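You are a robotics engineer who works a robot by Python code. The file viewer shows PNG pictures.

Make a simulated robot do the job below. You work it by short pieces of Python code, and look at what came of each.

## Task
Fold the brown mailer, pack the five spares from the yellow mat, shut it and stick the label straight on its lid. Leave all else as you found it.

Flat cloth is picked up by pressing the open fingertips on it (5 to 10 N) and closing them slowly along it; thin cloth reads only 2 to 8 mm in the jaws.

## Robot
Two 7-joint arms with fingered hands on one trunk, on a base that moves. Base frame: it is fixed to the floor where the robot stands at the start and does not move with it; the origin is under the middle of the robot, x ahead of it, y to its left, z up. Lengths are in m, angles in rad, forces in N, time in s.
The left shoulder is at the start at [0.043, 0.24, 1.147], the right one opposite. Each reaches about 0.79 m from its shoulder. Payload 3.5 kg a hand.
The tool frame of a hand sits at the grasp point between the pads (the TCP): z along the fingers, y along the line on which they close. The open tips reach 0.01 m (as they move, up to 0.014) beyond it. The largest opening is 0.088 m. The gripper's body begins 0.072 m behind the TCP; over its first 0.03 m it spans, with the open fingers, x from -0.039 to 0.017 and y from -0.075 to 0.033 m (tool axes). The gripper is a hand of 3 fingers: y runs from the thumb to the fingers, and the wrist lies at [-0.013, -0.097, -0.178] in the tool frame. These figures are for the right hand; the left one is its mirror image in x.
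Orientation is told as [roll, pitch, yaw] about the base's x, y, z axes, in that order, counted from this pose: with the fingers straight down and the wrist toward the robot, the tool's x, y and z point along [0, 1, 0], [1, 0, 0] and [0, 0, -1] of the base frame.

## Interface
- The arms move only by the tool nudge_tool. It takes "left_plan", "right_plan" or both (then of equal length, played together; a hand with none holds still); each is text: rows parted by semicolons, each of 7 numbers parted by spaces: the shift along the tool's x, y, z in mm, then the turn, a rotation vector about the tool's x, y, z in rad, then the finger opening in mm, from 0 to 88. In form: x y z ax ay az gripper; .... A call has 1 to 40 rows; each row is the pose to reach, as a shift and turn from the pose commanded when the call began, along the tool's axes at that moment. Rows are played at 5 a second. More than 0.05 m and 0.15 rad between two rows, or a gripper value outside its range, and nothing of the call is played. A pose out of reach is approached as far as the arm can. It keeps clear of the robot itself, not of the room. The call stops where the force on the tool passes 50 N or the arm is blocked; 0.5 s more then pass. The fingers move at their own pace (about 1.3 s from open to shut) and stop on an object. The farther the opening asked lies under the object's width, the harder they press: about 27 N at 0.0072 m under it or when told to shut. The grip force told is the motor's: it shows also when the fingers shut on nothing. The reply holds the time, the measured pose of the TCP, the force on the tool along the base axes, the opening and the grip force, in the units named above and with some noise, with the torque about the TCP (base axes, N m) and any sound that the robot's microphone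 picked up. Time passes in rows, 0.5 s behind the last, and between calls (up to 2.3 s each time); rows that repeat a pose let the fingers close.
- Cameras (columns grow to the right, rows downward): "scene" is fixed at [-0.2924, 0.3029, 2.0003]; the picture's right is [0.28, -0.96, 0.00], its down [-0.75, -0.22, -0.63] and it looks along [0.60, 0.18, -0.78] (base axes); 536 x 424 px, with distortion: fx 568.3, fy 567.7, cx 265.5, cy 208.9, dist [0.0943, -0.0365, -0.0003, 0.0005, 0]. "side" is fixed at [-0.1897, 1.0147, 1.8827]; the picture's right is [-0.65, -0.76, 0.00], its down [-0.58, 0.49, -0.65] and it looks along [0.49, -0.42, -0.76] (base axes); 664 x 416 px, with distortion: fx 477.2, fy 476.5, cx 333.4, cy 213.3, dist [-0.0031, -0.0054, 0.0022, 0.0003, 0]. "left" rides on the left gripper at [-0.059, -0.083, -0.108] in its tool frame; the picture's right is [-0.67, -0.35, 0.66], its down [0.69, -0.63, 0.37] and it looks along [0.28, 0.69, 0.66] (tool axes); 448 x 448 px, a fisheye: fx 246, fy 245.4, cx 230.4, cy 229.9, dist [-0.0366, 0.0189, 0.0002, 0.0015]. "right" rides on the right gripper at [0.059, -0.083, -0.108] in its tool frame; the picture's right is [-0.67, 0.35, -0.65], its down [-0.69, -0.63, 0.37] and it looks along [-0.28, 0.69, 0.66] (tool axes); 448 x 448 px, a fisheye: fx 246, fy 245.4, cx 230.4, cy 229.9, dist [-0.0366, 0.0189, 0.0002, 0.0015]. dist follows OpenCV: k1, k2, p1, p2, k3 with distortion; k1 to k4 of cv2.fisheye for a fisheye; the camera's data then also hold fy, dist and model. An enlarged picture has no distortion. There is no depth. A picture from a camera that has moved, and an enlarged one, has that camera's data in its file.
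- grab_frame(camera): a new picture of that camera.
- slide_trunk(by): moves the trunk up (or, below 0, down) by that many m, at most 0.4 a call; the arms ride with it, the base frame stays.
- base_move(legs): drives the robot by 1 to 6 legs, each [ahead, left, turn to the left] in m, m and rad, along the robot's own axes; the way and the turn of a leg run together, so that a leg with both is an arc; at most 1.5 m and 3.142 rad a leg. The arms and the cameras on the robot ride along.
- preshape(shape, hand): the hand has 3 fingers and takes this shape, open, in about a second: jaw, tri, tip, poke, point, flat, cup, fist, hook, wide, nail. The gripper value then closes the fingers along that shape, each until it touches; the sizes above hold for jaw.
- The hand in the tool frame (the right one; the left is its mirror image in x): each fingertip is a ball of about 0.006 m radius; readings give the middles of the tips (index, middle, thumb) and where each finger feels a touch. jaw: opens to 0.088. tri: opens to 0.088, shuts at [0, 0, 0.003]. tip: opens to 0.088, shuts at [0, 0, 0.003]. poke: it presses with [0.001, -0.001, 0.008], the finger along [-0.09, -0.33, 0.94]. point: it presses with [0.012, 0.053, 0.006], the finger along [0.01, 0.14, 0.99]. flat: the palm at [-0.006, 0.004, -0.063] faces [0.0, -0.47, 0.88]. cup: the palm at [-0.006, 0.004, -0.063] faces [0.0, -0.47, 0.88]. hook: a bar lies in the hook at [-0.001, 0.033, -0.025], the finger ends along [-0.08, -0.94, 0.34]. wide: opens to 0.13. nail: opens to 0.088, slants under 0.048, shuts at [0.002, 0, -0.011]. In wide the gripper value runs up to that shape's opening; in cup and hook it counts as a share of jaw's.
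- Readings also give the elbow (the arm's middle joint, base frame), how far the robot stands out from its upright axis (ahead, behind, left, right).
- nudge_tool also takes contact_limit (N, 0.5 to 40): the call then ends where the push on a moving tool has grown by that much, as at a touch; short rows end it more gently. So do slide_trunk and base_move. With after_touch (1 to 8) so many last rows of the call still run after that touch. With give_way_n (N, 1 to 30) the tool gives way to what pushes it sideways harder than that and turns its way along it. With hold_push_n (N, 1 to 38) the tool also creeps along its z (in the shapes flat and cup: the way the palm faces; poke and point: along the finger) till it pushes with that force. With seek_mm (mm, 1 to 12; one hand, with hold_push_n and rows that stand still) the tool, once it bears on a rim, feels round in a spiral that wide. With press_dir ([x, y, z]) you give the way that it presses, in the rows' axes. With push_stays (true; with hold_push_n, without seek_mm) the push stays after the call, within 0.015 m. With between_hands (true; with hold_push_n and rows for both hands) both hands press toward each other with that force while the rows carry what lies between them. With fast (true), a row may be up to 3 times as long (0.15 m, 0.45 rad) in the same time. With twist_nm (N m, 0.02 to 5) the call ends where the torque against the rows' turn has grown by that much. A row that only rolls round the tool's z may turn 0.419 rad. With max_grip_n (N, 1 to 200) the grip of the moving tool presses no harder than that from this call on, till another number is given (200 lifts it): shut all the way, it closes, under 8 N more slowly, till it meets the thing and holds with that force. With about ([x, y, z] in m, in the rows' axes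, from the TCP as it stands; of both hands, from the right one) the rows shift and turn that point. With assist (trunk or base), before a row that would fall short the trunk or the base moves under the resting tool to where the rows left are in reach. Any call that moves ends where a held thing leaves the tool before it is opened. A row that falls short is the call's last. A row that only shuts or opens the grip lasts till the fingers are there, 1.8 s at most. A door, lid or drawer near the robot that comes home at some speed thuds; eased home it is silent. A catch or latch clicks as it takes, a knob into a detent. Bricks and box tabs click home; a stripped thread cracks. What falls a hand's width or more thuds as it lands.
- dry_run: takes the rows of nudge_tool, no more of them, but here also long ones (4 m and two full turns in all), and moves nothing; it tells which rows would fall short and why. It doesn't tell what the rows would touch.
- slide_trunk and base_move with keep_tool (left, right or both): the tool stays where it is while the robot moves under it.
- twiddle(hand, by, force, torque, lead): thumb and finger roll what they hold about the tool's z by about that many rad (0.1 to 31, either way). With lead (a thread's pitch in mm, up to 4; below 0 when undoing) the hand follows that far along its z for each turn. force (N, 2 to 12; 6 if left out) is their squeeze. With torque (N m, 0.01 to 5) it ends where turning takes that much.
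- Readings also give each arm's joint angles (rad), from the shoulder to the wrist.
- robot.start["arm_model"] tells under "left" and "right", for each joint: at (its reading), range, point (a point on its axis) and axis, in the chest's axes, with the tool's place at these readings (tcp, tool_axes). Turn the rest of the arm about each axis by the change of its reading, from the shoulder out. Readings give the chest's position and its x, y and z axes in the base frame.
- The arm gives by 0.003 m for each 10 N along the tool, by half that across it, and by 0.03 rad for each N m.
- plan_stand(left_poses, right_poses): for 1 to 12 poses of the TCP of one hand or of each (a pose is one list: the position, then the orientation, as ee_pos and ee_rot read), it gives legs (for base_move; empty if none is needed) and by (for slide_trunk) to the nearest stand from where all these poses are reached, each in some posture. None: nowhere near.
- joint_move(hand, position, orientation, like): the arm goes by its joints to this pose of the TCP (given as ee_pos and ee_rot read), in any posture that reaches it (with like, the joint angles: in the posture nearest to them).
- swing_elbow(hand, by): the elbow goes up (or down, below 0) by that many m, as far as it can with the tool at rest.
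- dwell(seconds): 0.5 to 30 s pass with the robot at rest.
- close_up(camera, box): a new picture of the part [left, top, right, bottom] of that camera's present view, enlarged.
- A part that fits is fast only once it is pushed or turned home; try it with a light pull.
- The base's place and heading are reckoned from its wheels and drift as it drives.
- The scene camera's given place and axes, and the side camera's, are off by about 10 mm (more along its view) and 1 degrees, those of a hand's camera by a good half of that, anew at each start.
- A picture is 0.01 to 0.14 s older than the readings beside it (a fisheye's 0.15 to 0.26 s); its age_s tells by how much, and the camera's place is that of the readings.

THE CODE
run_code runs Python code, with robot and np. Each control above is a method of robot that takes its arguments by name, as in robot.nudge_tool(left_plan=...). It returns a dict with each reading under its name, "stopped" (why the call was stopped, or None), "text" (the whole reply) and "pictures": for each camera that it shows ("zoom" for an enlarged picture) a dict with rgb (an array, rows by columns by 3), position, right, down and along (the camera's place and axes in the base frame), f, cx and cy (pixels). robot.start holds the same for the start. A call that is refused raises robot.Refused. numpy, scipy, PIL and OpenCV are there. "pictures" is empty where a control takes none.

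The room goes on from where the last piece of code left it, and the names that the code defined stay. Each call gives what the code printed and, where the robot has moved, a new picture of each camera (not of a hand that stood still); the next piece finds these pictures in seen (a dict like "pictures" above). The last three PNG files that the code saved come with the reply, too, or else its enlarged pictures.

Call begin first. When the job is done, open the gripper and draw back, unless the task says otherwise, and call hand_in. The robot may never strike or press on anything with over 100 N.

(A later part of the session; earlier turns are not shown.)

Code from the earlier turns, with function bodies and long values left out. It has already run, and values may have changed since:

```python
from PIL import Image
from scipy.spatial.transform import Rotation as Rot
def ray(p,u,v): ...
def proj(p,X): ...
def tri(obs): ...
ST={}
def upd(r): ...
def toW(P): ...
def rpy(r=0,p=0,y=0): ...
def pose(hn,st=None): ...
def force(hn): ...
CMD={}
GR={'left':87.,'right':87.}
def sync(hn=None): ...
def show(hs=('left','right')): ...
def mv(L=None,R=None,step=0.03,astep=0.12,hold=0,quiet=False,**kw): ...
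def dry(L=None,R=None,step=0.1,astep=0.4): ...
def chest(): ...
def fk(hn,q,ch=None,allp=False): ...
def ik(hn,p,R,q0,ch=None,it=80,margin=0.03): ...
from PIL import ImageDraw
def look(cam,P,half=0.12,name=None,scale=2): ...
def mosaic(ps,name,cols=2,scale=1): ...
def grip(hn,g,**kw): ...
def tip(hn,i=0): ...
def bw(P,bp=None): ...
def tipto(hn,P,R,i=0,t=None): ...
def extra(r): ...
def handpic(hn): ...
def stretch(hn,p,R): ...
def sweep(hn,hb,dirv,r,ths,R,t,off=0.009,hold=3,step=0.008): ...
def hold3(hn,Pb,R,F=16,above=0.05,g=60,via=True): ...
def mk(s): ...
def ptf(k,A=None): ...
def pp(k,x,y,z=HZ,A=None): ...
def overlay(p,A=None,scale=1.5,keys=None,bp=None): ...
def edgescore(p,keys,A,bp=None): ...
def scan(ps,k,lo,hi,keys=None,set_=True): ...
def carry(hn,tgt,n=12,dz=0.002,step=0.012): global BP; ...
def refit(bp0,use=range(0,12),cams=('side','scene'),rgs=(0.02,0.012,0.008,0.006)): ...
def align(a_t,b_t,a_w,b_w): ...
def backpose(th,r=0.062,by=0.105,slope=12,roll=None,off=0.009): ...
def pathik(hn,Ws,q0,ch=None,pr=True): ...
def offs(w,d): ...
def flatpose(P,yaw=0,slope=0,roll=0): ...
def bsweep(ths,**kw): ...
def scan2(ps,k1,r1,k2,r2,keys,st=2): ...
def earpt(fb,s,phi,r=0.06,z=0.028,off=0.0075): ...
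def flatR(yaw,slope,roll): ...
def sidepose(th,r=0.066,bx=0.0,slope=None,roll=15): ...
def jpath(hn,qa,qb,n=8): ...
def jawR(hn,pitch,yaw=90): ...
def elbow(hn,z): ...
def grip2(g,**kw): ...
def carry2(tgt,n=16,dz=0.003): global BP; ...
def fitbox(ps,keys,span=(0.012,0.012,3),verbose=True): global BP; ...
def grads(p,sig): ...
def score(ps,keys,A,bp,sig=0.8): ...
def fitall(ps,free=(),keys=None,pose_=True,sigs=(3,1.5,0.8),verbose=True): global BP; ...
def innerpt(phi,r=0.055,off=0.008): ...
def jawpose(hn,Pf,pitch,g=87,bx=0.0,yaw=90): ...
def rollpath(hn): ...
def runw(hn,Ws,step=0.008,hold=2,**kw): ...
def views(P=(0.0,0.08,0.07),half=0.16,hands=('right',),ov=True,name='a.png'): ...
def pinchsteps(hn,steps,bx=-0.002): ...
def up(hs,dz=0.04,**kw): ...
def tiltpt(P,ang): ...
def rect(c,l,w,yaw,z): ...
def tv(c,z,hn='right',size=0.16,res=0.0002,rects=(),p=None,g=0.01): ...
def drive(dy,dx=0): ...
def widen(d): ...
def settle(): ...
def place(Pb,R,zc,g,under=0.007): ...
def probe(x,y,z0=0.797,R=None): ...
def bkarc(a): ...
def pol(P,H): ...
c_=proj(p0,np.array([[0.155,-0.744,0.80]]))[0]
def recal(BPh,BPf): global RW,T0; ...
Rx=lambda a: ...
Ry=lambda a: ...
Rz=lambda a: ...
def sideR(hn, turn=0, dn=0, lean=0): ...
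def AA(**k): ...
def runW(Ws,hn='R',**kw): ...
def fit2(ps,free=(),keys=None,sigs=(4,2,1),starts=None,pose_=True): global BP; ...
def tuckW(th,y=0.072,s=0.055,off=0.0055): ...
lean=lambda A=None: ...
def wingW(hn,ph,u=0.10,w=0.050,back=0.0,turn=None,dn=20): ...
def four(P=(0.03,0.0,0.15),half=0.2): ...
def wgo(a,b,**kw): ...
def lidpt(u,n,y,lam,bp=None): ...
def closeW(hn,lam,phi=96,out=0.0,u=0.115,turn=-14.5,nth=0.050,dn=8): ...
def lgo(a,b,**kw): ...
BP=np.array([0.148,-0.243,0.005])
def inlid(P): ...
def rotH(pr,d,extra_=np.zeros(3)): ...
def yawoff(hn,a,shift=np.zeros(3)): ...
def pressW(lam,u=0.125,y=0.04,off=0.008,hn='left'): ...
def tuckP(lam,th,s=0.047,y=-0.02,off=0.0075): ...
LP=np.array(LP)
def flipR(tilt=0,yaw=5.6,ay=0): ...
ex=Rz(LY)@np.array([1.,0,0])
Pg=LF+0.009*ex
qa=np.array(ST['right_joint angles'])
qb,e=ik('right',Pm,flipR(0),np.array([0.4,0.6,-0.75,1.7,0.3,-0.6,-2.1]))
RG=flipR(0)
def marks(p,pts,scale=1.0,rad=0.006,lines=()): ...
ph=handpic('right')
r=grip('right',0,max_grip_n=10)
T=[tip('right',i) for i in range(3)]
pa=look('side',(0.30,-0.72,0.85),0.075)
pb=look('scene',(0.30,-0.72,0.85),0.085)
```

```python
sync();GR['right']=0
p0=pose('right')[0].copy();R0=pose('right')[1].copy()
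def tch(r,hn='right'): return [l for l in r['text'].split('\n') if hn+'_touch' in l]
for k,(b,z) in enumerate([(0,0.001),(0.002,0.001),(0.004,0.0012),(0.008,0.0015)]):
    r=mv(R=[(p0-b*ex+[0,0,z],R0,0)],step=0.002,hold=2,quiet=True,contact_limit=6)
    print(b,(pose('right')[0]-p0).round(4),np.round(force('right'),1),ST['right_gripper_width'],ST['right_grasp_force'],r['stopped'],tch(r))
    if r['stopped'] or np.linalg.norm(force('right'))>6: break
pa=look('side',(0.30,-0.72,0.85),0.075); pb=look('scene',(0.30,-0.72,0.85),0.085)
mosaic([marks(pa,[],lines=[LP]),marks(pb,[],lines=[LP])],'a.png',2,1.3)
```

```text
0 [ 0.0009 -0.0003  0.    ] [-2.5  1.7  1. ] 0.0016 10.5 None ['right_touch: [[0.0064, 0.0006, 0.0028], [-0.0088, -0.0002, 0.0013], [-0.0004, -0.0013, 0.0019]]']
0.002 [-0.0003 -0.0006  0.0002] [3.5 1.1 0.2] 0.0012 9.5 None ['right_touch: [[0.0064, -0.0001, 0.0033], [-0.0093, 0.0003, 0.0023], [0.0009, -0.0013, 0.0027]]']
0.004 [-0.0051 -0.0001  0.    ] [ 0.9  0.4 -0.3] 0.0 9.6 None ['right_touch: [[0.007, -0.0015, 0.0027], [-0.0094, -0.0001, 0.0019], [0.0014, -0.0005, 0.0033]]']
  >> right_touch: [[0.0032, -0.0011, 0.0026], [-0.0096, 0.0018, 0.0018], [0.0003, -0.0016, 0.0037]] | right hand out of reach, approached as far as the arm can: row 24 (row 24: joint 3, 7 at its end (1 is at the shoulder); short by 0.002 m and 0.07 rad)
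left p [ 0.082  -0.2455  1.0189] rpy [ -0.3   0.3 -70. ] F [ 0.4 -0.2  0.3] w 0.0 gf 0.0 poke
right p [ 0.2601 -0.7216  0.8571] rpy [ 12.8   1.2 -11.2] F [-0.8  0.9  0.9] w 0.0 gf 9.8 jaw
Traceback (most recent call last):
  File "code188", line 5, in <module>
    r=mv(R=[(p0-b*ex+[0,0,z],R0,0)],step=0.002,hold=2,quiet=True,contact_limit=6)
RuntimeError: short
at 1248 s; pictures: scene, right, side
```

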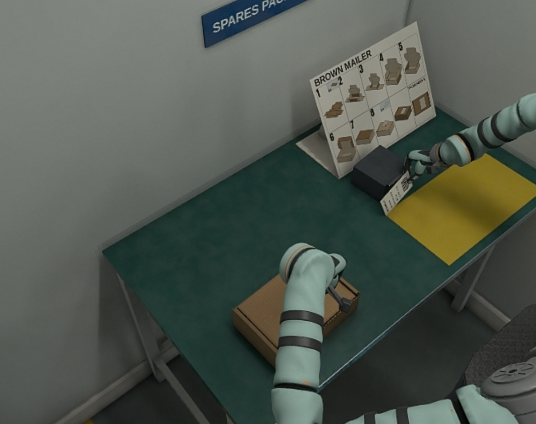

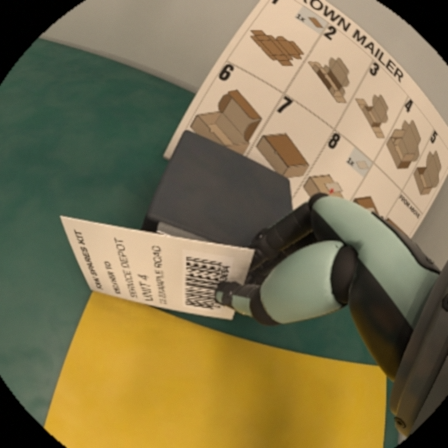

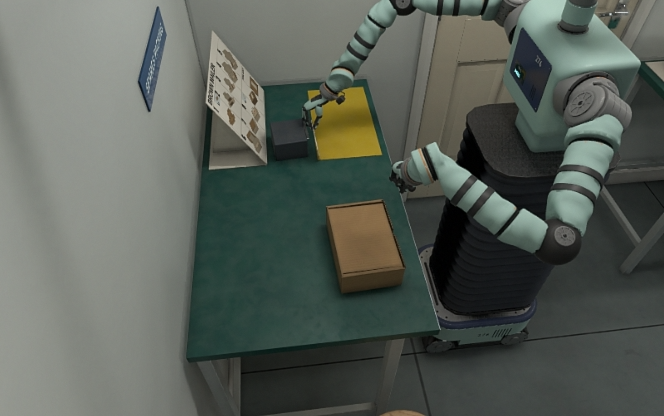

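```python
print(ST['text'])
print(pose('right'),CMD['right'])
pa=look('side',(0.29,-0.70,0.83),0.11); pb=look('scene',(0.29,-0.70,0.83),0.12); ph=handpic('right')
DT=np.array([[0.2843,-0.6577,0.854],[0.3904,-0.6487,0.854],[0.4028,-0.7647,0.854],[0.2955,-0.7731,0.854]])
mosaic([marks(pa,[],lines=[DT]),marks(pb,[],lines=[DT])],'a.png',2,1.3)
mosaic([marks(ph,[],2)],'b.png',1,1)
import dis,io
b=io.StringIO();dis.dis(mv,file=b);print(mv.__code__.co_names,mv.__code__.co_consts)
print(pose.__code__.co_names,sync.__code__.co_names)
```

```text
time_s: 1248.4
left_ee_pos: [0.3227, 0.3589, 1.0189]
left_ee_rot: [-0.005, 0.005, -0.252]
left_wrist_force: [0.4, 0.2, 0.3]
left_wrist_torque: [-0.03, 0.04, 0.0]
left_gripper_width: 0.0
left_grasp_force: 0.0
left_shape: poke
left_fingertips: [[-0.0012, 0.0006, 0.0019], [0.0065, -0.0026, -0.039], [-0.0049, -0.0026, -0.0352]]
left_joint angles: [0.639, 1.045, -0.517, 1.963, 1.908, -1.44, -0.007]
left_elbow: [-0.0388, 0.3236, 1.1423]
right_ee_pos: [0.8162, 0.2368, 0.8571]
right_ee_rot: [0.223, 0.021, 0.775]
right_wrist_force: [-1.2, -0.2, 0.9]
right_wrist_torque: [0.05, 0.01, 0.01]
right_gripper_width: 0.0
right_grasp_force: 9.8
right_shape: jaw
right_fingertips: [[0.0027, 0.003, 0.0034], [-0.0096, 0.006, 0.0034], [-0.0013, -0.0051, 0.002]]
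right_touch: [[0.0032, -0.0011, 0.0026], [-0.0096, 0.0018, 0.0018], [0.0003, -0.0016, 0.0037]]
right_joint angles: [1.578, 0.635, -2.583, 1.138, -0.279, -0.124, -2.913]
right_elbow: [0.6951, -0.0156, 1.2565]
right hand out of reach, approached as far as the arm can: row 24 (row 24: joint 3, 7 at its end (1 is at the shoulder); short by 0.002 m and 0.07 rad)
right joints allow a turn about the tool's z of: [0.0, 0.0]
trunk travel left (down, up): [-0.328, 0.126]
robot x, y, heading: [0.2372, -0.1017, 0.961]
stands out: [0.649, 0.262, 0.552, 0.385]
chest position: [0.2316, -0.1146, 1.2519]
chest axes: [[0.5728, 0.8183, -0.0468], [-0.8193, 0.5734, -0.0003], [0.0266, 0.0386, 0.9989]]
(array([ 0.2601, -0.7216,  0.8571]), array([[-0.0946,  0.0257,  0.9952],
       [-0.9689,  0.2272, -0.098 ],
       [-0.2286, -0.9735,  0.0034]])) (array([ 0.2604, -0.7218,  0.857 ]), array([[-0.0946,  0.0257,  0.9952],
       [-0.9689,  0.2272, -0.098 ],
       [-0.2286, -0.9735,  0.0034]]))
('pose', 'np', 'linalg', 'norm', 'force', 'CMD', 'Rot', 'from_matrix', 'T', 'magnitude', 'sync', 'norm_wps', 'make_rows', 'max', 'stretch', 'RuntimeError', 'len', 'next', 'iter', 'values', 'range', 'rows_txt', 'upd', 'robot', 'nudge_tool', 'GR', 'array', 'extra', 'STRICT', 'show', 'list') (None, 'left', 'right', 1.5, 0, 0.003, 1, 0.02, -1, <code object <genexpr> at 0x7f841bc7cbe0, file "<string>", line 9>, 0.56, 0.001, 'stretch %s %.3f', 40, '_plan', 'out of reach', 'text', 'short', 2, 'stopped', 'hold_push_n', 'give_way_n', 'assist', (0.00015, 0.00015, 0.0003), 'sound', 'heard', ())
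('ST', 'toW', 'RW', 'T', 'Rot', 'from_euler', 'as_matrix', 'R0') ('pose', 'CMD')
at 1248 s; pictures: a.png, b.png
```

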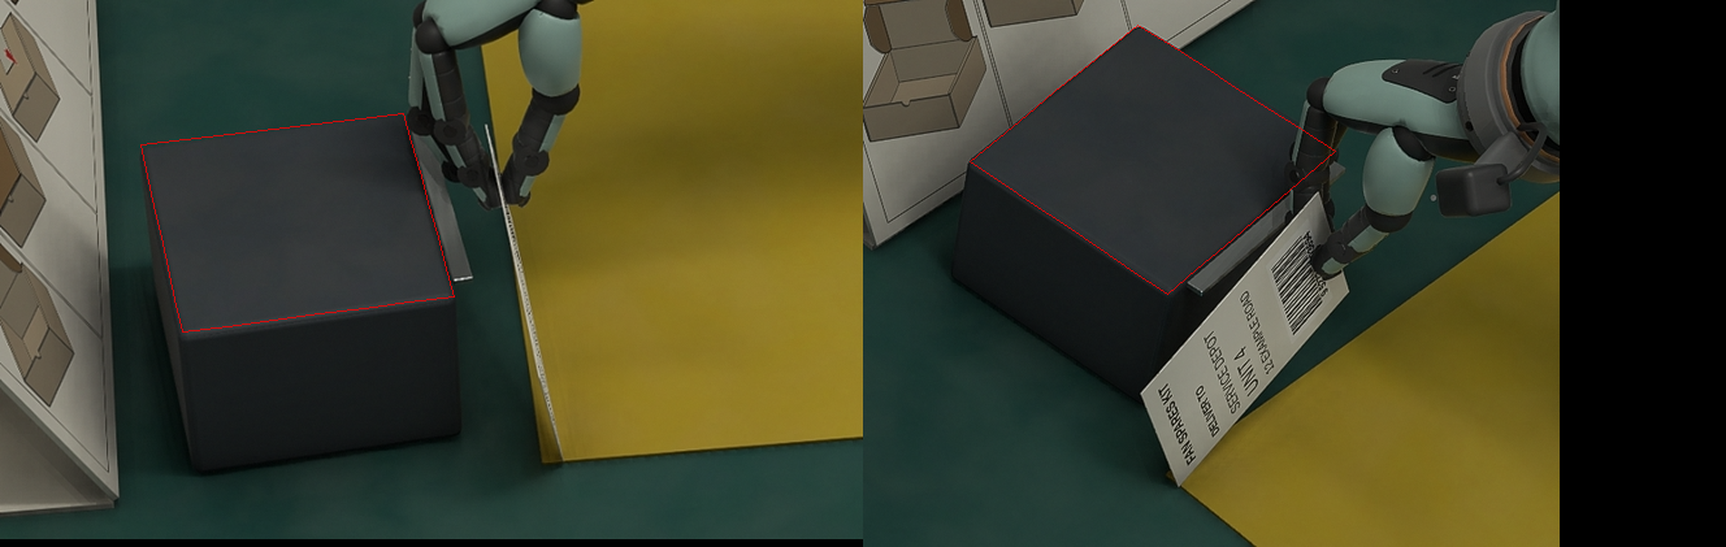

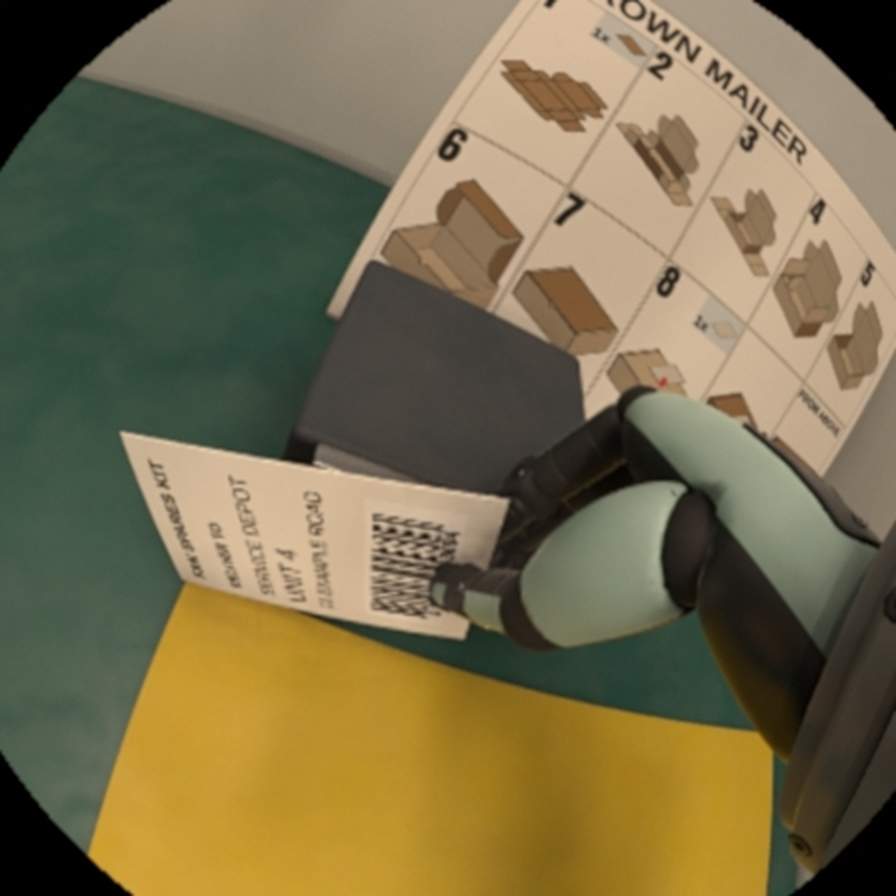

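```python
R0=np.array([[0,1,0],[1,0,0],[0,0,-1.]])
import types
used=set()
def names(c):
    out=set(i.argval for i in dis.get_instructions(c) if i.opname in('LOAD_GLOBAL','LOAD_NAME'))
    for k in c.co_consts:
        if isinstance(k,types.CodeType): out|=names(k)
    return out
G=globals()
for k,v in list(G.items()):
    if isinstance(v,types.FunctionType) and v.__globals__ is G: used|=names(v.__code__)
print(sorted(k for k in used if k in G and not isinstance(G[k],(types.FunctionType,types.ModuleType,type))))
sync();show()
print(np.abs(fk('right',np.array(ST['right_joint angles']))[1]-pose('right')[1]).max(), np.abs(fk('left',np.array(ST['left_joint angles']))[1]-pose('left')[1]).max())
s_=1.3;ox=664*s_
cs=[]
for a_,b_ in [((486,125),(1319,192)),((560,458),(1179,487))]:
    X,e=tri([(pa,(a_[0]+.5)/s_-.5,(a_[1]+.5)/s_-.5),(pb,(b_[0]-ox+.5)/s_-.5,(b_[1]+.5)/s_-.5)]);print(X,e)
pr_,Rr_=pose('right')
print(dry(R=[(pr_+[-0.01,0,0.03],Rr_),(pr_+[-0.04,0,0.08],Rr_)]))
```

```text
['AM', 'ANG', 'BASE', 'BP', 'CAL', 'CMD', 'FLAT_L', 'FN', 'FT', 'GR', 'HS', 'HZ', 'IR', 'KB', 'L_', 'OBS', 'PAN', 'PAN0', 'R0', 'RW', 'RWc', 'Rb', 'SAMP', 'SI', 'SN', 'SP', 'ST', 'STRICT', 'T0', 'T0c', 'TY', 'WP', 'ZT', 'off', 'rng', 'robot', 'ti', 'uvec', 'x0']
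left p [ 0.082  -0.2455  1.0189] rpy [ -0.3   0.3 -70. ] F [ 0.4 -0.2  0.3] w 0.0 gf 0.0 poke
right p [ 0.2601 -0.7216  0.8571] rpy [ 12.8   1.2 -11.2] F [-0.8  0.9  0.9] w 0.0 gf 9.8 jaw
0.003443167455395413 0.0026688394442672277
[ 0.2657 -0.7192  0.8885] [0.0005, 0.0005]
[ 0.2457 -0.6402  0.7798] [0.0007, 0.0007]
right hand would fall short: row 2 (row 2: joint 3, 7 at its end (1 is at the shoulder); short by 0.06 m and 0.017 rad; another posture of the arm reaches the last pose; with assist the robot looks for a place from which the rows are in reach)
right fingertips at the last pose, as now bent (base frame): [[0.793, 0.208, 0.935], [0.804, 0.202, 0.932], [0.79, 0.2, 0.935]]
{'stopped': None, 'text': 'right hand would fall short: row 2 (row 2: joint 3, 7 at its end (1 is at the shoulder); short by 0.06 m and 0.017 rad; another posture of the arm reaches the last pose; with assist the robot looks for a place from which the rows are in reach)\nright fingertips at the last pose, as now bent (base frame): [[0.793, 0.208, 0.935], [0.804, 0.202, 0.932], [0.79, 0.2, 0.935]]', 'right hand would fall short': 'row 2 (row 2: joint 3, 7 at its end (1 is at the shoulder); short by 0.06 m and 0.017 rad; another posture of the arm reaches the last pose; with assist the robot looks for a place from which the rows are in reach)', 'right fingertips at the last pose, as now bent (base frame)': [[0.793, 0.208, 0.935], [0.804, 0.202, 0.932], [0.79, 0.2, 0.935]], 'pictures': {}}
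at 1248 s; pictures: scene, side
```

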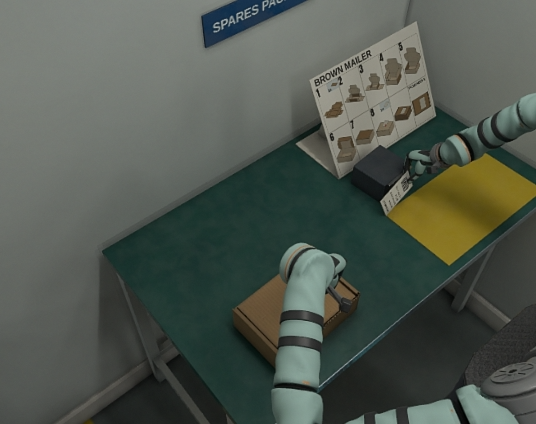

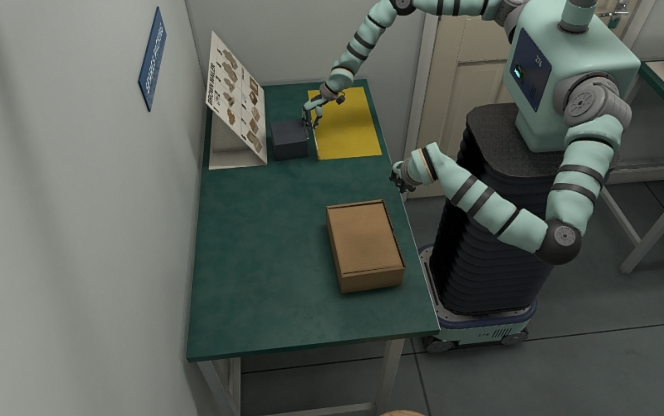

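```python
r=upd(robot.slide_trunk(by=0.08));extra(r);sync();settle();show()
print(ST['right_joint angles'],tch(r))
pa=look('side',(0.26,-0.68,0.90),0.11); pb=look('scene',(0.26,-0.68,0.90),0.11); ph=handpic('right')
mosaic([marks(pa,[],lines=[DT]),marks(pb,[],lines=[DT])],'a.png',2,1.3)
mosaic([marks(ph,[],2)],'b.png',1,1)
```

```text
>> right_touch: [[0.0032, 0.0005, 0.0015], [-0.0099, 0.0007, 0.0016], [0.0003, -0.0008, 0.003]]
left p [ 0.0816 -0.2465  1.0996] rpy [ -0.3   0.3 -70. ] F [-0.4  0.2  0.1] w 0.0 gf 0.0 poke
right p [ 0.2587 -0.7222  0.9366] rpy [ 12.8   1.2 -11.2] F [0.8 0.4 0.2] w 0.0 gf 10.2 jaw
[1.503, 0.599, -2.562, 1.044, -0.4, -0.066, -2.822] ['right_touch: [[0.0032, 0.0005, 0.0015], [-0.0099, 0.0007, 0.0016], [0.0003, -0.0008, 0.003]]']
at 1250 s; pictures: scene, right, left, side, a.png, b.png
```

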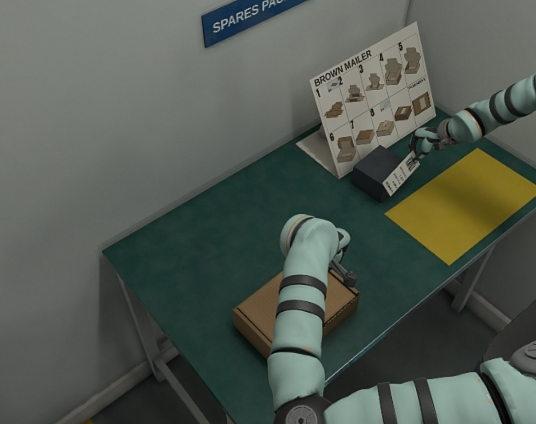

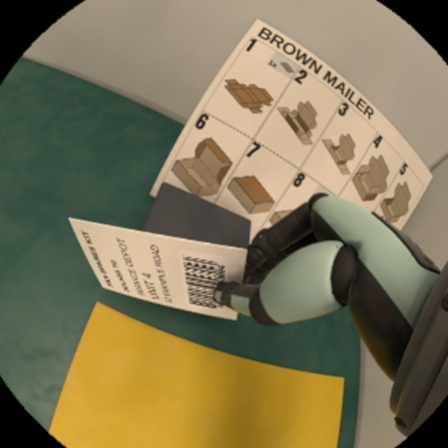

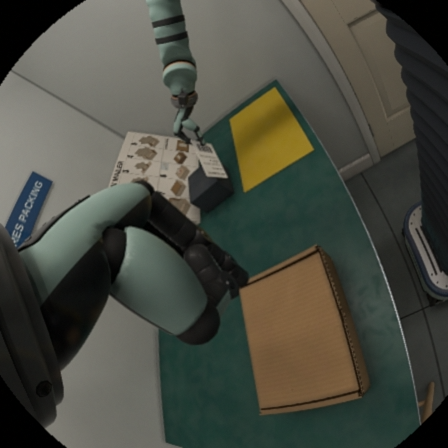

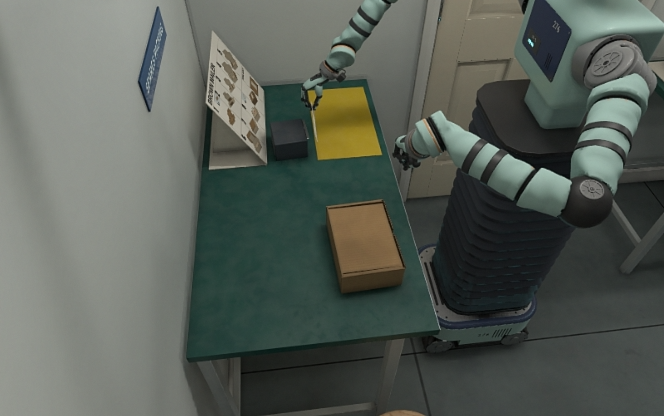

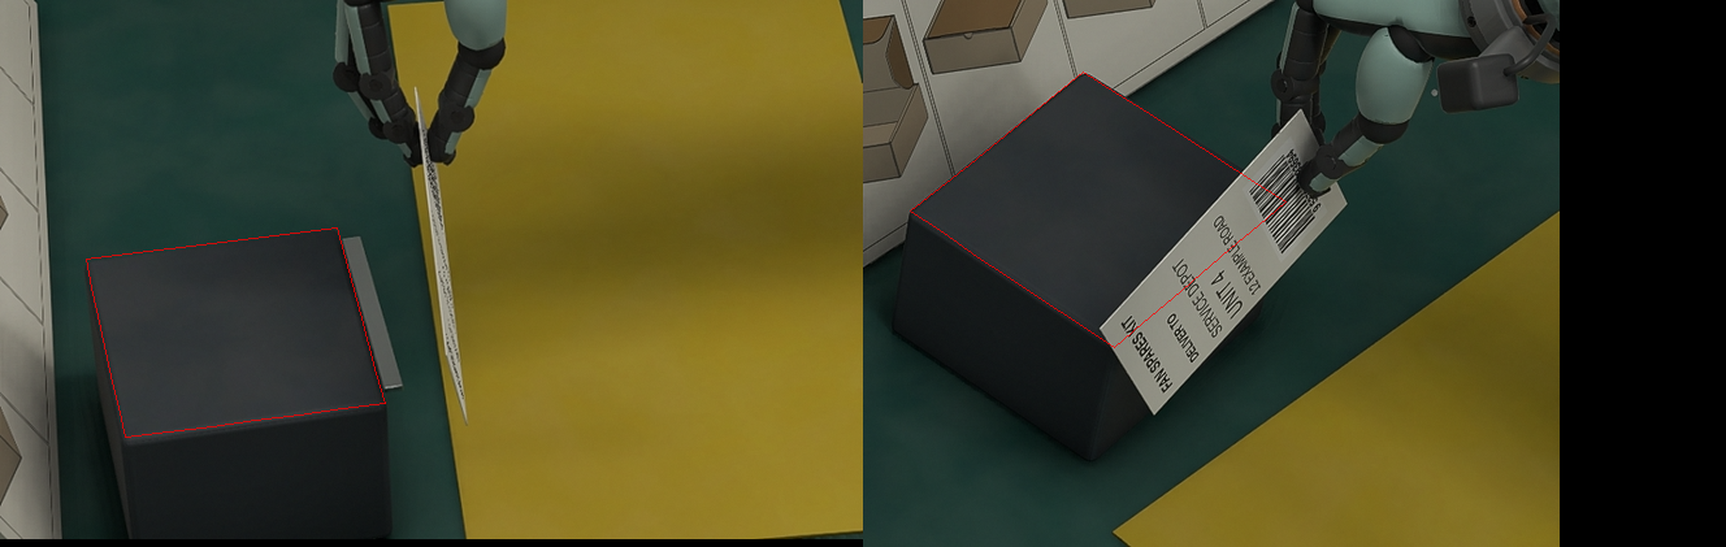

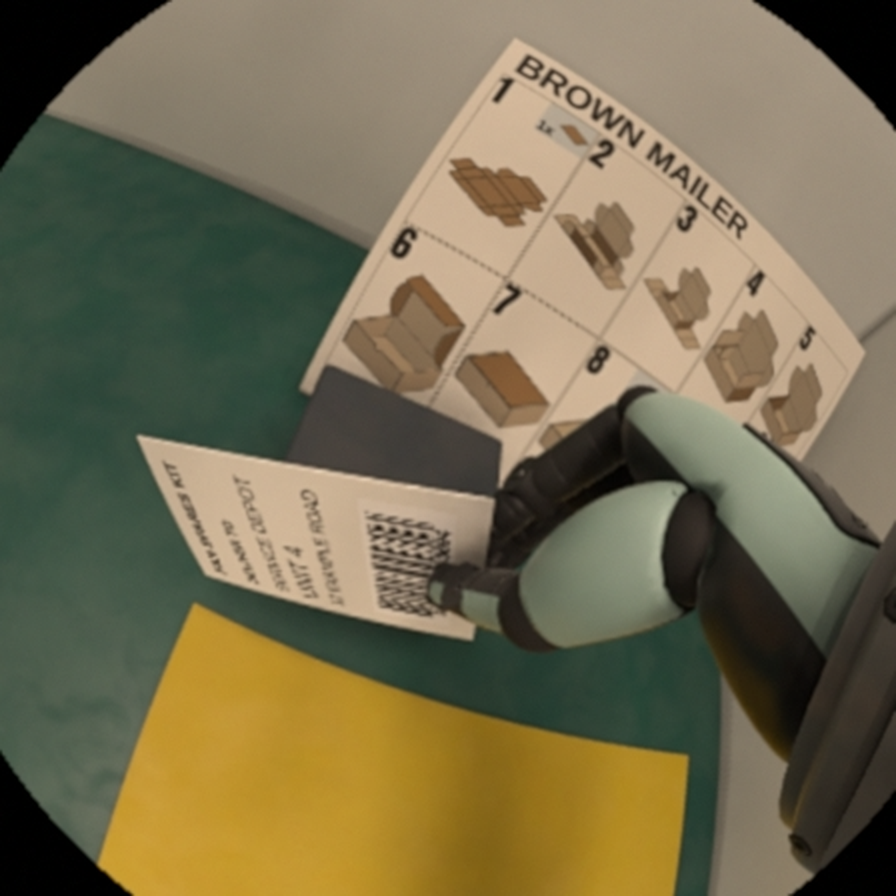

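```python
from scipy.optimize import least_squares
LQ=np.array([[0.057,-0.038,0],[-0.057,-0.038,0],[-0.057,0.038,0],[0.057,0.038,0]])
def labfit(obs,c_,R_):
    def res_(x):
        Rl=Rot.from_rotvec(x[3:]).as_matrix()@R_;out=[]
        for p,i,u,v in obs:
            o_,d_=ray(p,u,v);w=x[:3]+Rl@LQ[i]-o_;out+=list((w-d_*(w@d_))*1000)
        return out
    so=least_squares(res_,np.r_[c_,0,0,0],x_scale=[0.001]*3+[0.02]*3)
    return so.x[:3],Rot.from_rotvec(so.x[3:]).as_matrix()@R_,np.abs(so.fun).max()
un_=lambda u,v,sc,ox_=0:((u-ox_+.5)/sc-.5,(v+.5)/sc-.5)
obs=[(pb,i,*un_(u,v,1.3,863)) for i,(u,v) in enumerate([(1100,328),(1300,110),(1347,204),(1155,414)])]+[(pa,1,*un_(415,87,1.3)),(pa,0,*un_(467,423,1.3))]
obsh=[(ph,i,*un_(u,v,2)) for i,(u,v) in enumerate([(137,435),(494,497),(473,639),(205,575)])]
pr_,Rr_=pose('right')
Ri=np.array([[0,0.85,-0.5],[0,0.5,0.85],[-1,0,0]]).T; Ri=Rot.from_matrix(Ri).as_matrix()
for ob in(obs,obsh,obs+obsh):
    c_,Rl,er=labfit(ob,pr_+[0,0.03,-0.02],Ri)
    print(c_.round(4),er.round(2),'tool',(Rr_.T@(c_-pr_)).round(4),(Rr_.T@Rl).round(3).tolist())
LTc=Rr_.T@(c_-pr_);LTR=Rr_.T@Rl
def labc(p,R): return (p+R@LTc)+LQ@(R@LTR).T
qa=np.array(ST['right_joint angles'])
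qb,e_=ik('right',np.array([0.13,-0.68,1.02]),flipR(10,5),np.array([0.55,0.85,-1.0,1.7,0.16,-0.66,-1.7]));print(qb,e_)
for t_ in np.linspace(0,1,9):
    p_,R_,pts,_=fk('right',qa+(qb-qa)*t_,None,True);C_=labc(p_,R_)
    print('%.2f'%t_,p_.round(3),'lab zmin %.3f xmax %.3f'%(C_[:,2].min(),C_[:,0].max()),'wrist',pts[5].round(2),'elbow',pts[3].round(2))
```

```text
Traceback (most recent call last):
  File "code192", line 15, in <module>
    Ri=np.array([[0,0.85,-0.5],[0,0.5,0.85],[-1,0,0]]).T; Ri=Rot.from_matrix(Ri).as_matrix()
                                                             ~~~~~~~~~~~~~~~^^^^
ValueError: Non-positive determinant (left-handed or null coordinate frame) in rotation matrix 0: [[ 0.    0.   -1.  ]
 [ 0.85  0.5   0.  ]
 [-0.5   0.85  0.  ]].
at 1250 s; pictures: none, as the robot has not moved
```

```python
xa=np.array([0,0.85,-0.5]);za=np.array([-1.,0,0]);xa/=np.linalg.norm(xa);Ri=np.array([xa,np.cross(za,xa),za]).T
for ob in(obs,obsh,obs+obsh):
    c_,Rl,er=labfit(ob,pr_+[0,0.03,-0.02],Ri)
    print(c_.round(4),er.round(2),'tool',(Rr_.T@(c_-pr_)).round(4),(Rr_.T@Rl).round(3).tolist())
LTc=Rr_.T@(c_-pr_);LTR=Rr_.T@Rl
def labc(p,R): return (p+R@LTc)+LQ@(R@LTR).T
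qa=np.array(ST['right_joint angles'])
qb,e_=ik('right',np.array([0.13,-0.68,1.02]),flipR(10,5),np.array([0.55,0.85,-1.0,1.7,0.16,-0.66,-1.7]));print(qb,e_)
for t_ in np.linspace(0,1,9):
    p_,R_,pts,_=fk('right',qa+(qb-qa)*t_,None,True);C_=labc(p_,R_)
    print('%.2f'%t_,p_.round(3),'lab zmin %.3f xmax %.3f'%(C_[:,2].min(),C_[:,0].max()),'wrist',pts[5].round(2),'elbow',pts[3].round(2))
```

```text
[ 0.2578 -0.6791  0.9053] 12.79 tool [ 0.0342 -0.0086  0.04  ] [[0.664, -0.737, -0.125], [-0.153, 0.03, -0.988], [0.732, 0.675, -0.093]]
[ 0.2592 -0.6795  0.9105] 0.11 tool [ 0.0351 -0.0073  0.0349] [[0.742, -0.661, -0.116], [-0.182, -0.032, -0.983], [0.646, 0.75, -0.143]]
[ 0.2578 -0.6773  0.908 ] 15.1 tool [ 0.0364 -0.009   0.0378] [[0.694, -0.711, -0.111], [-0.156, 0.002, -0.988], [0.702, 0.703, -0.11]]
[ 0.5684  1.0365 -1.0265  2.0513  0.6337 -1.2364 -1.5816] 8.560704690304156e-05
0.00 [ 0.258 -0.722  0.938] lab zmin 0.848 xmax 0.262 wrist [ 0.16 -0.75  1.11] elbow [-0.03 -0.76  1.33]
0.12 [ 0.223 -0.67   0.906] lab zmin 0.844 xmax 0.254 wrist [ 0.12 -0.73  1.07] elbow [-0.04 -0.78  1.3 ]
0.25 [ 0.197 -0.63   0.897] lab zmin 0.860 xmax 0.257 wrist [ 0.08 -0.71  1.04] elbow [-0.05 -0.8   1.28]
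0.38 [ 0.181 -0.606  0.903] lab zmin 0.871 xmax 0.265 wrist [ 0.05 -0.69  1.03] elbow [-0.07 -0.82  1.26]
0.50 [ 0.172 -0.598  0.92 ] lab zmin 0.893 xmax 0.270 wrist [ 0.03 -0.67  1.04] elbow [-0.09 -0.84  1.24]
0.62 [ 0.165 -0.604  0.941] lab zmin 0.922 xmax 0.271 wrist [ 0.01 -0.66  1.06] elbow [-0.11 -0.86  1.23]
0.75 [ 0.157 -0.623  0.966] lab zmin 0.952 xmax 0.272 wrist [-0.   -0.66  1.08] elbow [-0.13 -0.88  1.22]
0.88 [ 0.146 -0.649  0.992] lab zmin 0.984 xmax 0.262 wrist [-0.02 -0.67  1.11] elbow [-0.16 -0.9   1.21]
1.00 [ 0.13 -0.68  1.02] lab zmin 1.016 xmax 0.240 wrist [-0.03 -0.68  1.15] elbow [-0.19 -0.91  1.21]
at 1250 s; pictures: none, as the robot has not moved
```

```python
c_,Rl,er=labfit(obsh,pr_+[0,0.03,-0.02],Ri);LTc=Rr_.T@(c_-pr_);LTR=Rr_.T@Rl
wp=[]
for t_ in np.linspace(0,1,9)[1:]:
    p_,R_=fk('right',qa+(qb-qa)*t_)[:2];wp.append((p_+np.array([-0.012,0,0.025])*np.sin(np.pi*t_)**0.5*(t_<1) if t_<1 else p_,R_,0))
d_=dry(R=wp);print(d_['text'][:300])
if 'would fall short' not in d_['text']:
    r=mv(R=wp,step=0.02,astep=0.08)
    settle();print(ST['right_joint angles'],tch(r))
    ph=handpic('right');C_=labc(*pose('right'))
    pa=look('side',C_.mean(0),0.11); pb=look('scene',C_.mean(0),0.11)
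    mosaic([marks(pa,[],lines=[C_]),marks(pb,[],lines=[C_])],'a.png',2,1.3)
    mosaic([marks(ph,[],2,lines=[C_])],'b.png',1,1)
```

```text
every row is in reach
right fingertips at the last pose, as now bent (base frame): [[0.713, 0.153, 1.018], [0.702, 0.159, 1.016], [0.71, 0.155, 1.026]]
every row is in reach
right fingertips at the last pose, as now bent (base frame): [[0.713, 0.153, 1.018], [0.702, 0.159, 1.016], [0.71, 0.155, 1.026]]
  >> right_touch: [[0.0028, -0.0004, 0.0022], [-0.0089, 0.0002, 0.0019], [0.0003, -0.0003, 0.0026]]
right p [ 0.1281 -0.6804  1.0212] rpy [   0.1   80.  -175.1] F [-0.1  0.4 -0.2] w 0.0 gf 9.6 jaw
[1.0, 1.141, -1.566, 2.079, 0.555, -1.133, -1.208] ['right_touch: [[0.0028, -0.0004, 0.0022], [-0.0089, 0.0002, 0.0019], [0.0003, -0.0003, 0.0026]]']
at 1259 s; pictures: scene, right, side, a.png, b.png
```

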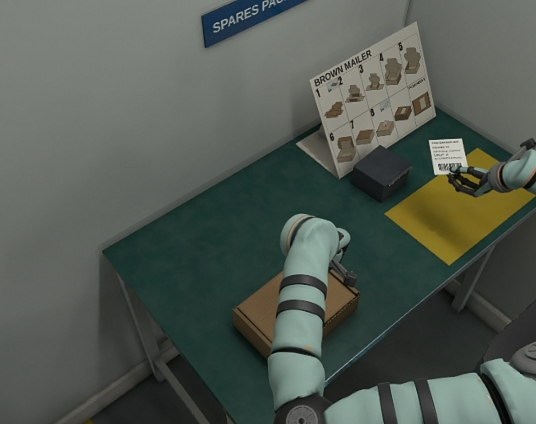

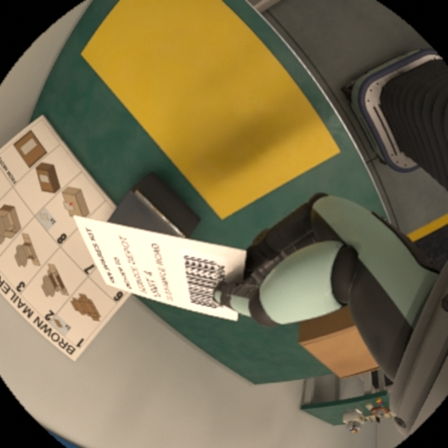

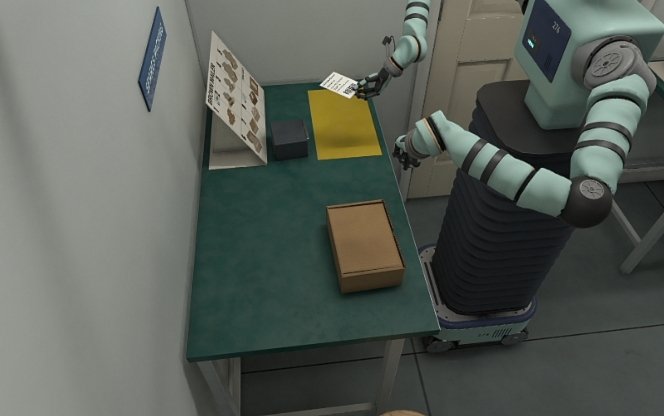

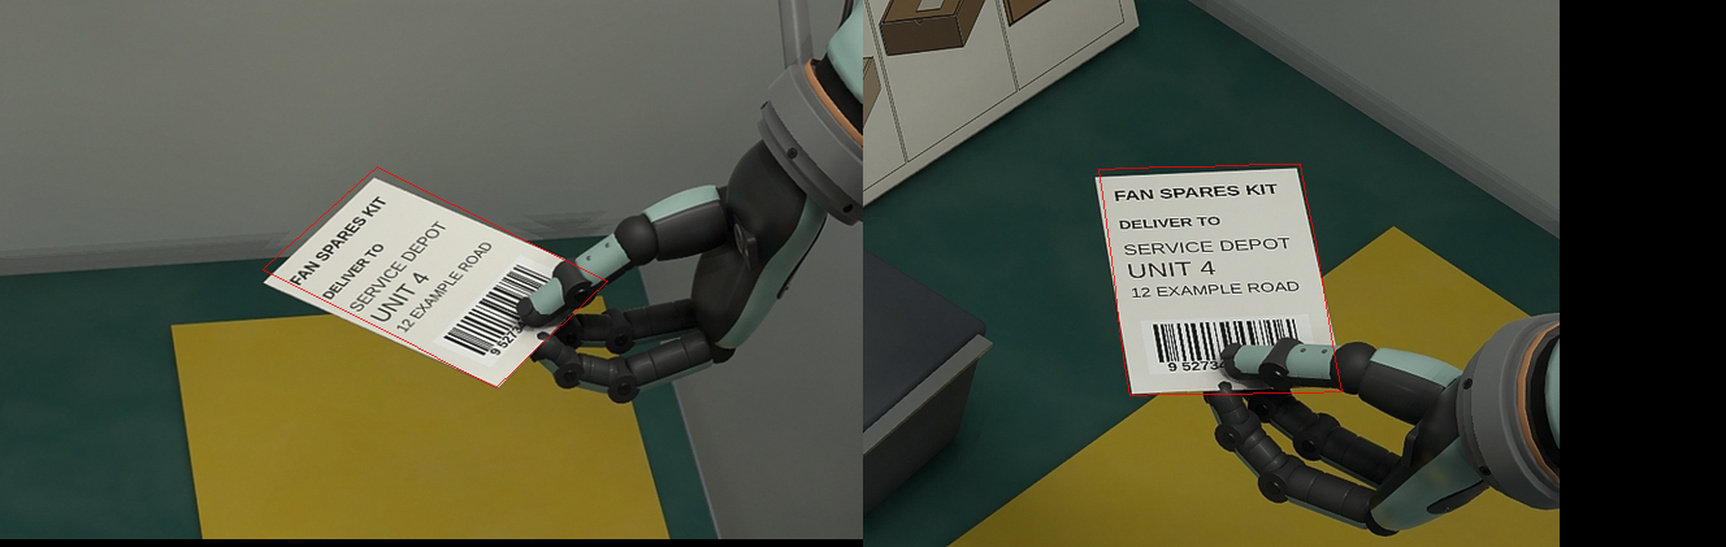

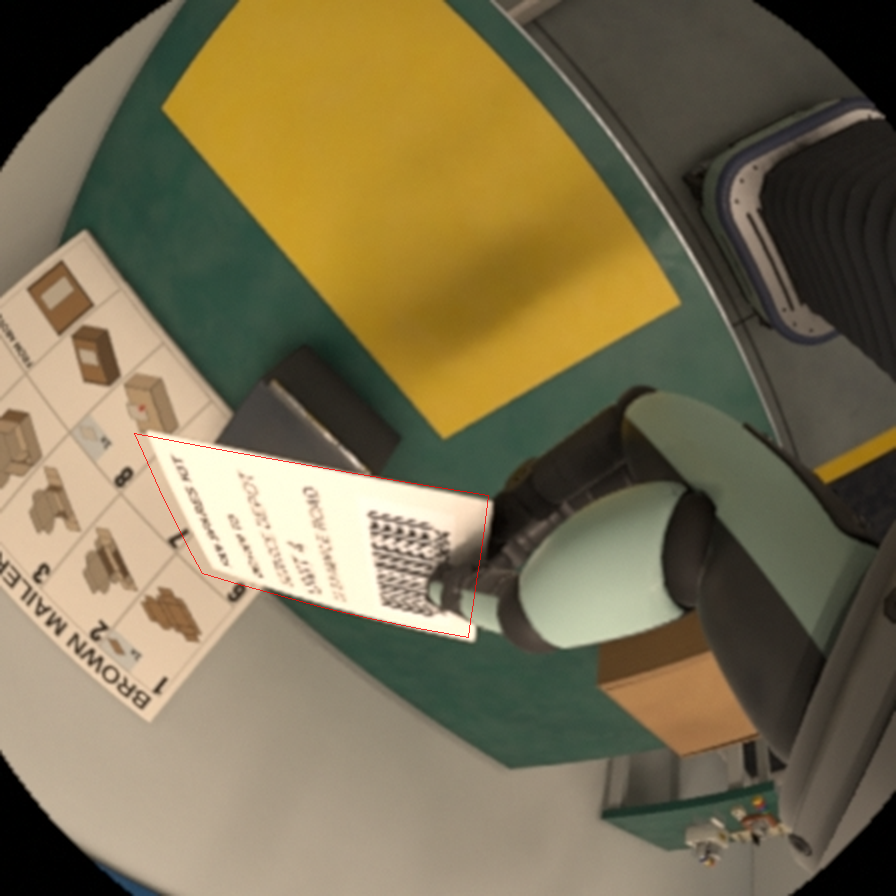

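```python
r=upd(robot.slide_trunk(by=-0.07));extra(r);sync()
drive(0.08,0.04);settle();show();print(chest()[0],ST['right_joint angles'])
ps=[look('side',bw((0,0,0.07)),0.17),look('scene',bw((0,0,0.07)),0.17)]
KS=['front','back','lid','sideL','sideR','spineL','spineR']
fit2(ps,('lid',),keys=KS);BPf=BP.copy()
def lidz(bx): return lidpt(0.082-bx,-0.0015,0,lean())[2]
def labgoal(phi=20,dz=0.0,dx=0,dy=0,dyaw=0):
    Rl=Rz(np.degrees(BP[2])+dyaw)@Ry(phi)
    E=bw((0.056+dx,-0.020+dy,0));E[2]=lidz(0.056)+dz
    c_=E-Rl@np.array([0.057,0,0]);Rh=Rl@LTR.T
    return c_-Rh@LTc,Rh
g_=labgoal();print(g_[0],lidz(0.056))
q_,e_=ik('right',*g_,np.array(ST['right_joint angles']));print(q_.round(2),e_,stretch('right',*g_),fk('right',q_,None,True)[2][[3,5]].round(3))
pinP=lambda dz,bx=0.050,yaw=-78: tipto('left',np.r_[bw((bx,-0.020,0))[:2],lidz(bx)+dz],rpy(0,0,yaw),t=[-0.001,0.001,0.002])
q_,e_=ik('left',*pinP(0.009),np.array(ST['left_joint angles']));print(q_.round(2),e_,stretch('left',*pinP(0.009)),fk('left',q_,None,True)[2][[3,5]].round(3))
mosaic([overlay(p,keys=KS,scale=1) for p in ps]+[overlay(handpic(k),keys=KS,scale=1) for k in('left','right')],'a.png',2,1.0)
```

```text
>> right_touch: [[0.0026, 0.0001, 0.0027], [-0.0084, 0.0016, 0.0014], [0.0002, -0.0009, 0.0034]]
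  >> right_touch: [[0.0029, 0.0007, 0.0019], [-0.0092, 0.0012, 0.0016], [0.0006, -0.001, 0.0027]]
left p [ 0.1233 -0.1672  1.0288] rpy [ -0.3   0.4 -70.1] F [-0.4  0.4  0.3] w 0.0 gf 0.0 poke
right p [ 0.1715 -0.6014  0.9501] rpy [   0.2   80.  -174.8] F [ 0.8 -0.7  0.5] w 0.0 gf 10.2 jaw
[-0.3213 -0.3589  1.2628] [0.894, 1.155, -1.408, 2.114, 0.576, -1.183, -1.288]
box [ 0.1641 -0.2422] 3.06 {'lid': 91.5} score 16253.55
[ 0.1216 -0.2678  0.8989] 0.8605265303424254
[ 1.28  0.45 -1.69  1.58  1.3  -0.56 -2.18] 3.124114921881638e-05 0.46117041021631483 [[ 0.018 -0.642  1.183]
 [ 0.07  -0.393  1.05 ]]
[ 0.88  0.58 -0.93  1.15  1.84 -1.13 -0.62] 1.8808739438964632e-05 0.5334924483800874 [[-0.032 -0.015  1.11 ]
 [ 0.208 -0.161  1.049]]
at 1263 s; pictures: scene, right, left, side, a.png
```

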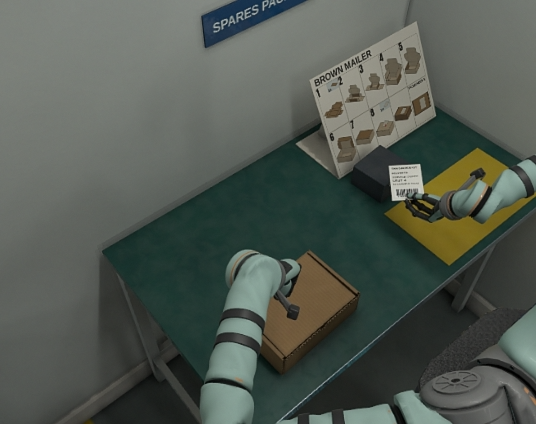

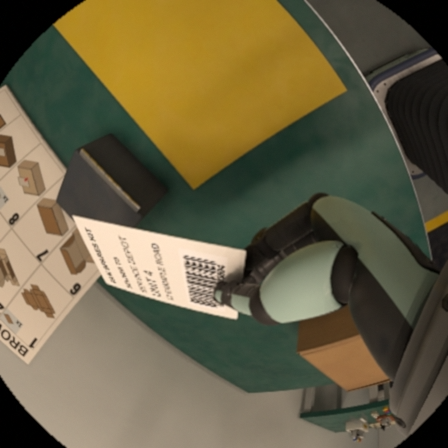

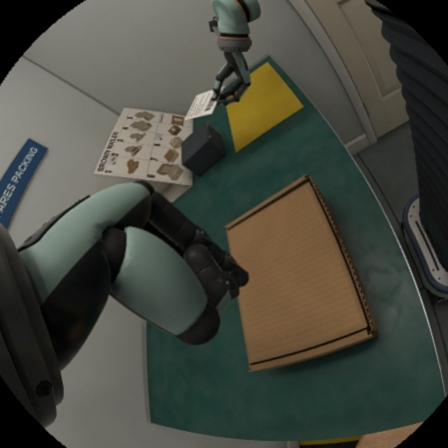

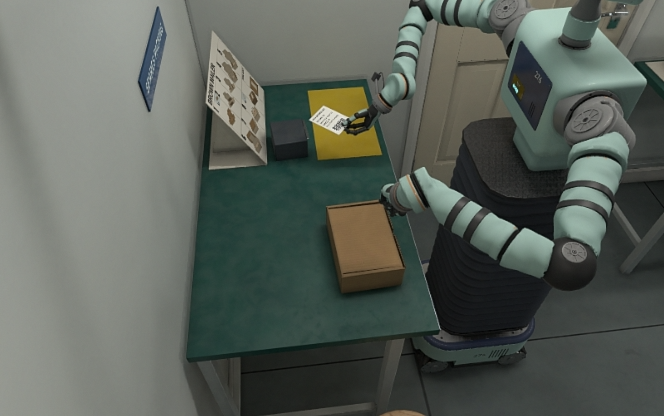

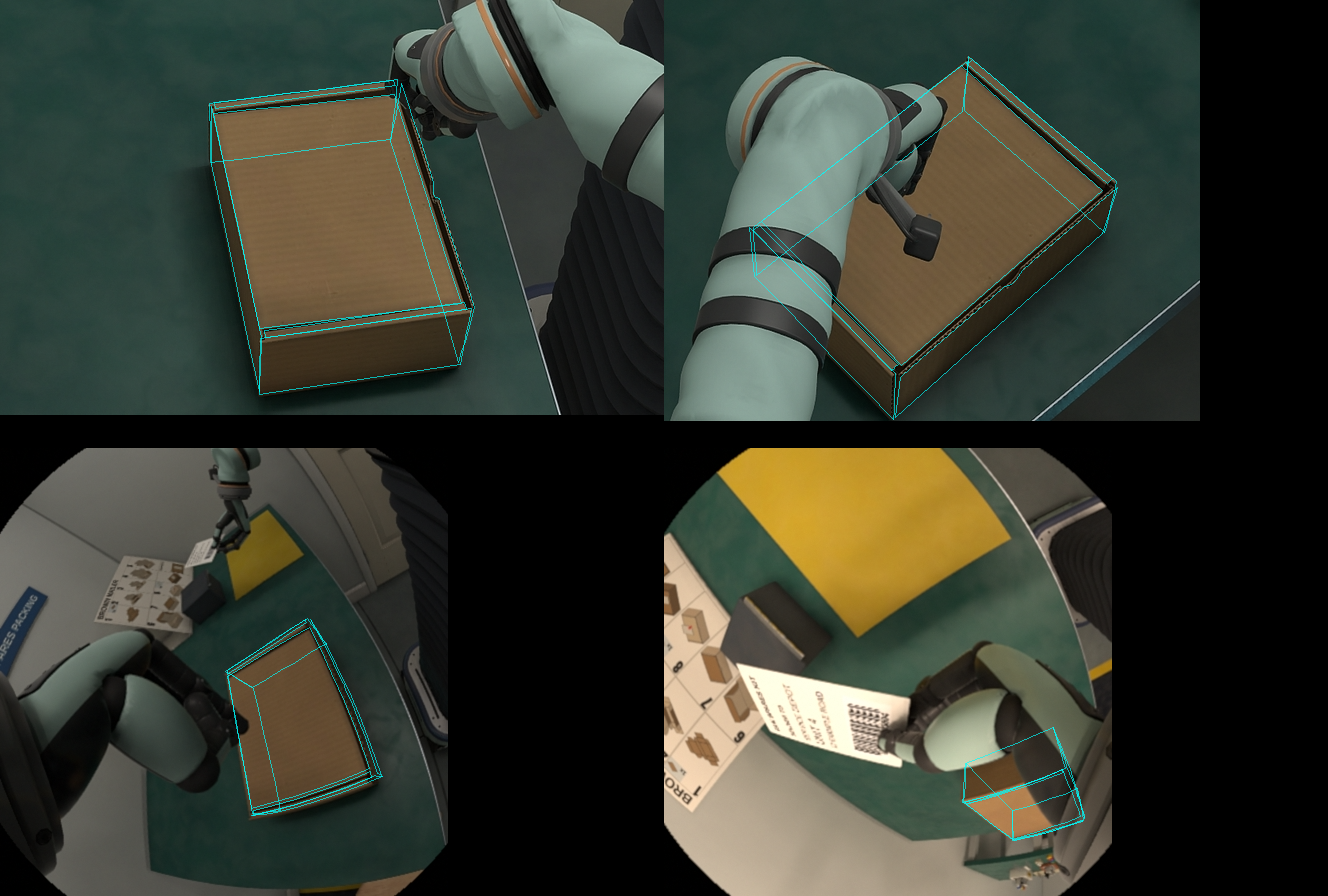

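```python
r=mv(L=[(np.array([0.10,-0.04,1.0]),rpy(0,0,-72))])
g_=labgoal(20,0.02);pr_,Rr_=pose('right')
wp=[(np.array([0.14,-0.52,0.98]),Rz(20)@Rr_,0),(g_[0]+[0,-0.08,0.06],g_[1],0),(g_[0]+[0,0,0.03],g_[1],0),(*g_,0)]
d_=dry(R=wp)
if 'would fall short' not in d_['text']:
    r=mv(R=wp,step=0.02,astep=0.08,hold=1)
    settle();print(ST['right_joint angles'],tch(r))
    ph=handpic('right');C_=labc(*pose('right'))
    pa=look('side',C_.mean(0),0.11); pb=look('scene',C_.mean(0),0.11)
    mosaic([marks(pa,[],lines=[C_]),marks(pb,[],lines=[C_])],'a.png',2,1.3)
    mosaic([marks(ph,[],2,lines=[C_])],'b.png',1,1)
```

```text
>> right_touch: [[0.0047, 0.0004, 0.0019], [-0.0085, 0.0014, 0.0022], [0.0005, 0.0005, 0.0015]]
left p [ 0.0985 -0.0409  0.9998] rpy [  0.1   0.1 -72. ] F [-0.1  0.4 -0.1] w 0.0 gf 0.1 poke
every row is in reach
right fingertips at the last pose, as now bent (base frame): [[0.366, 0.379, 0.915], [0.354, 0.375, 0.917], [0.365, 0.38, 0.923]]
  >> right_touch: [[0.0046, 0.0003, 0.0019], [-0.009, 0.0013, 0.0018], [0.0009, 0.0003, 0.0024]]
right p [ 0.1225 -0.2679  0.9192] rpy [ -45.4   59.5 -173.4] F [ 0.4 -0.1 -0.5] w 0.0 gf 10.2 jaw
[1.302, 0.482, -1.655, 1.648, 1.306, -0.613, -2.135] ['right_touch: [[0.0046, 0.0003, 0.0019], [-0.009, 0.0013, 0.0018], [0.0009, 0.0003, 0.0024]]']
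at 1270 s; pictures: scene, right, left, side, a.png, b.png
```

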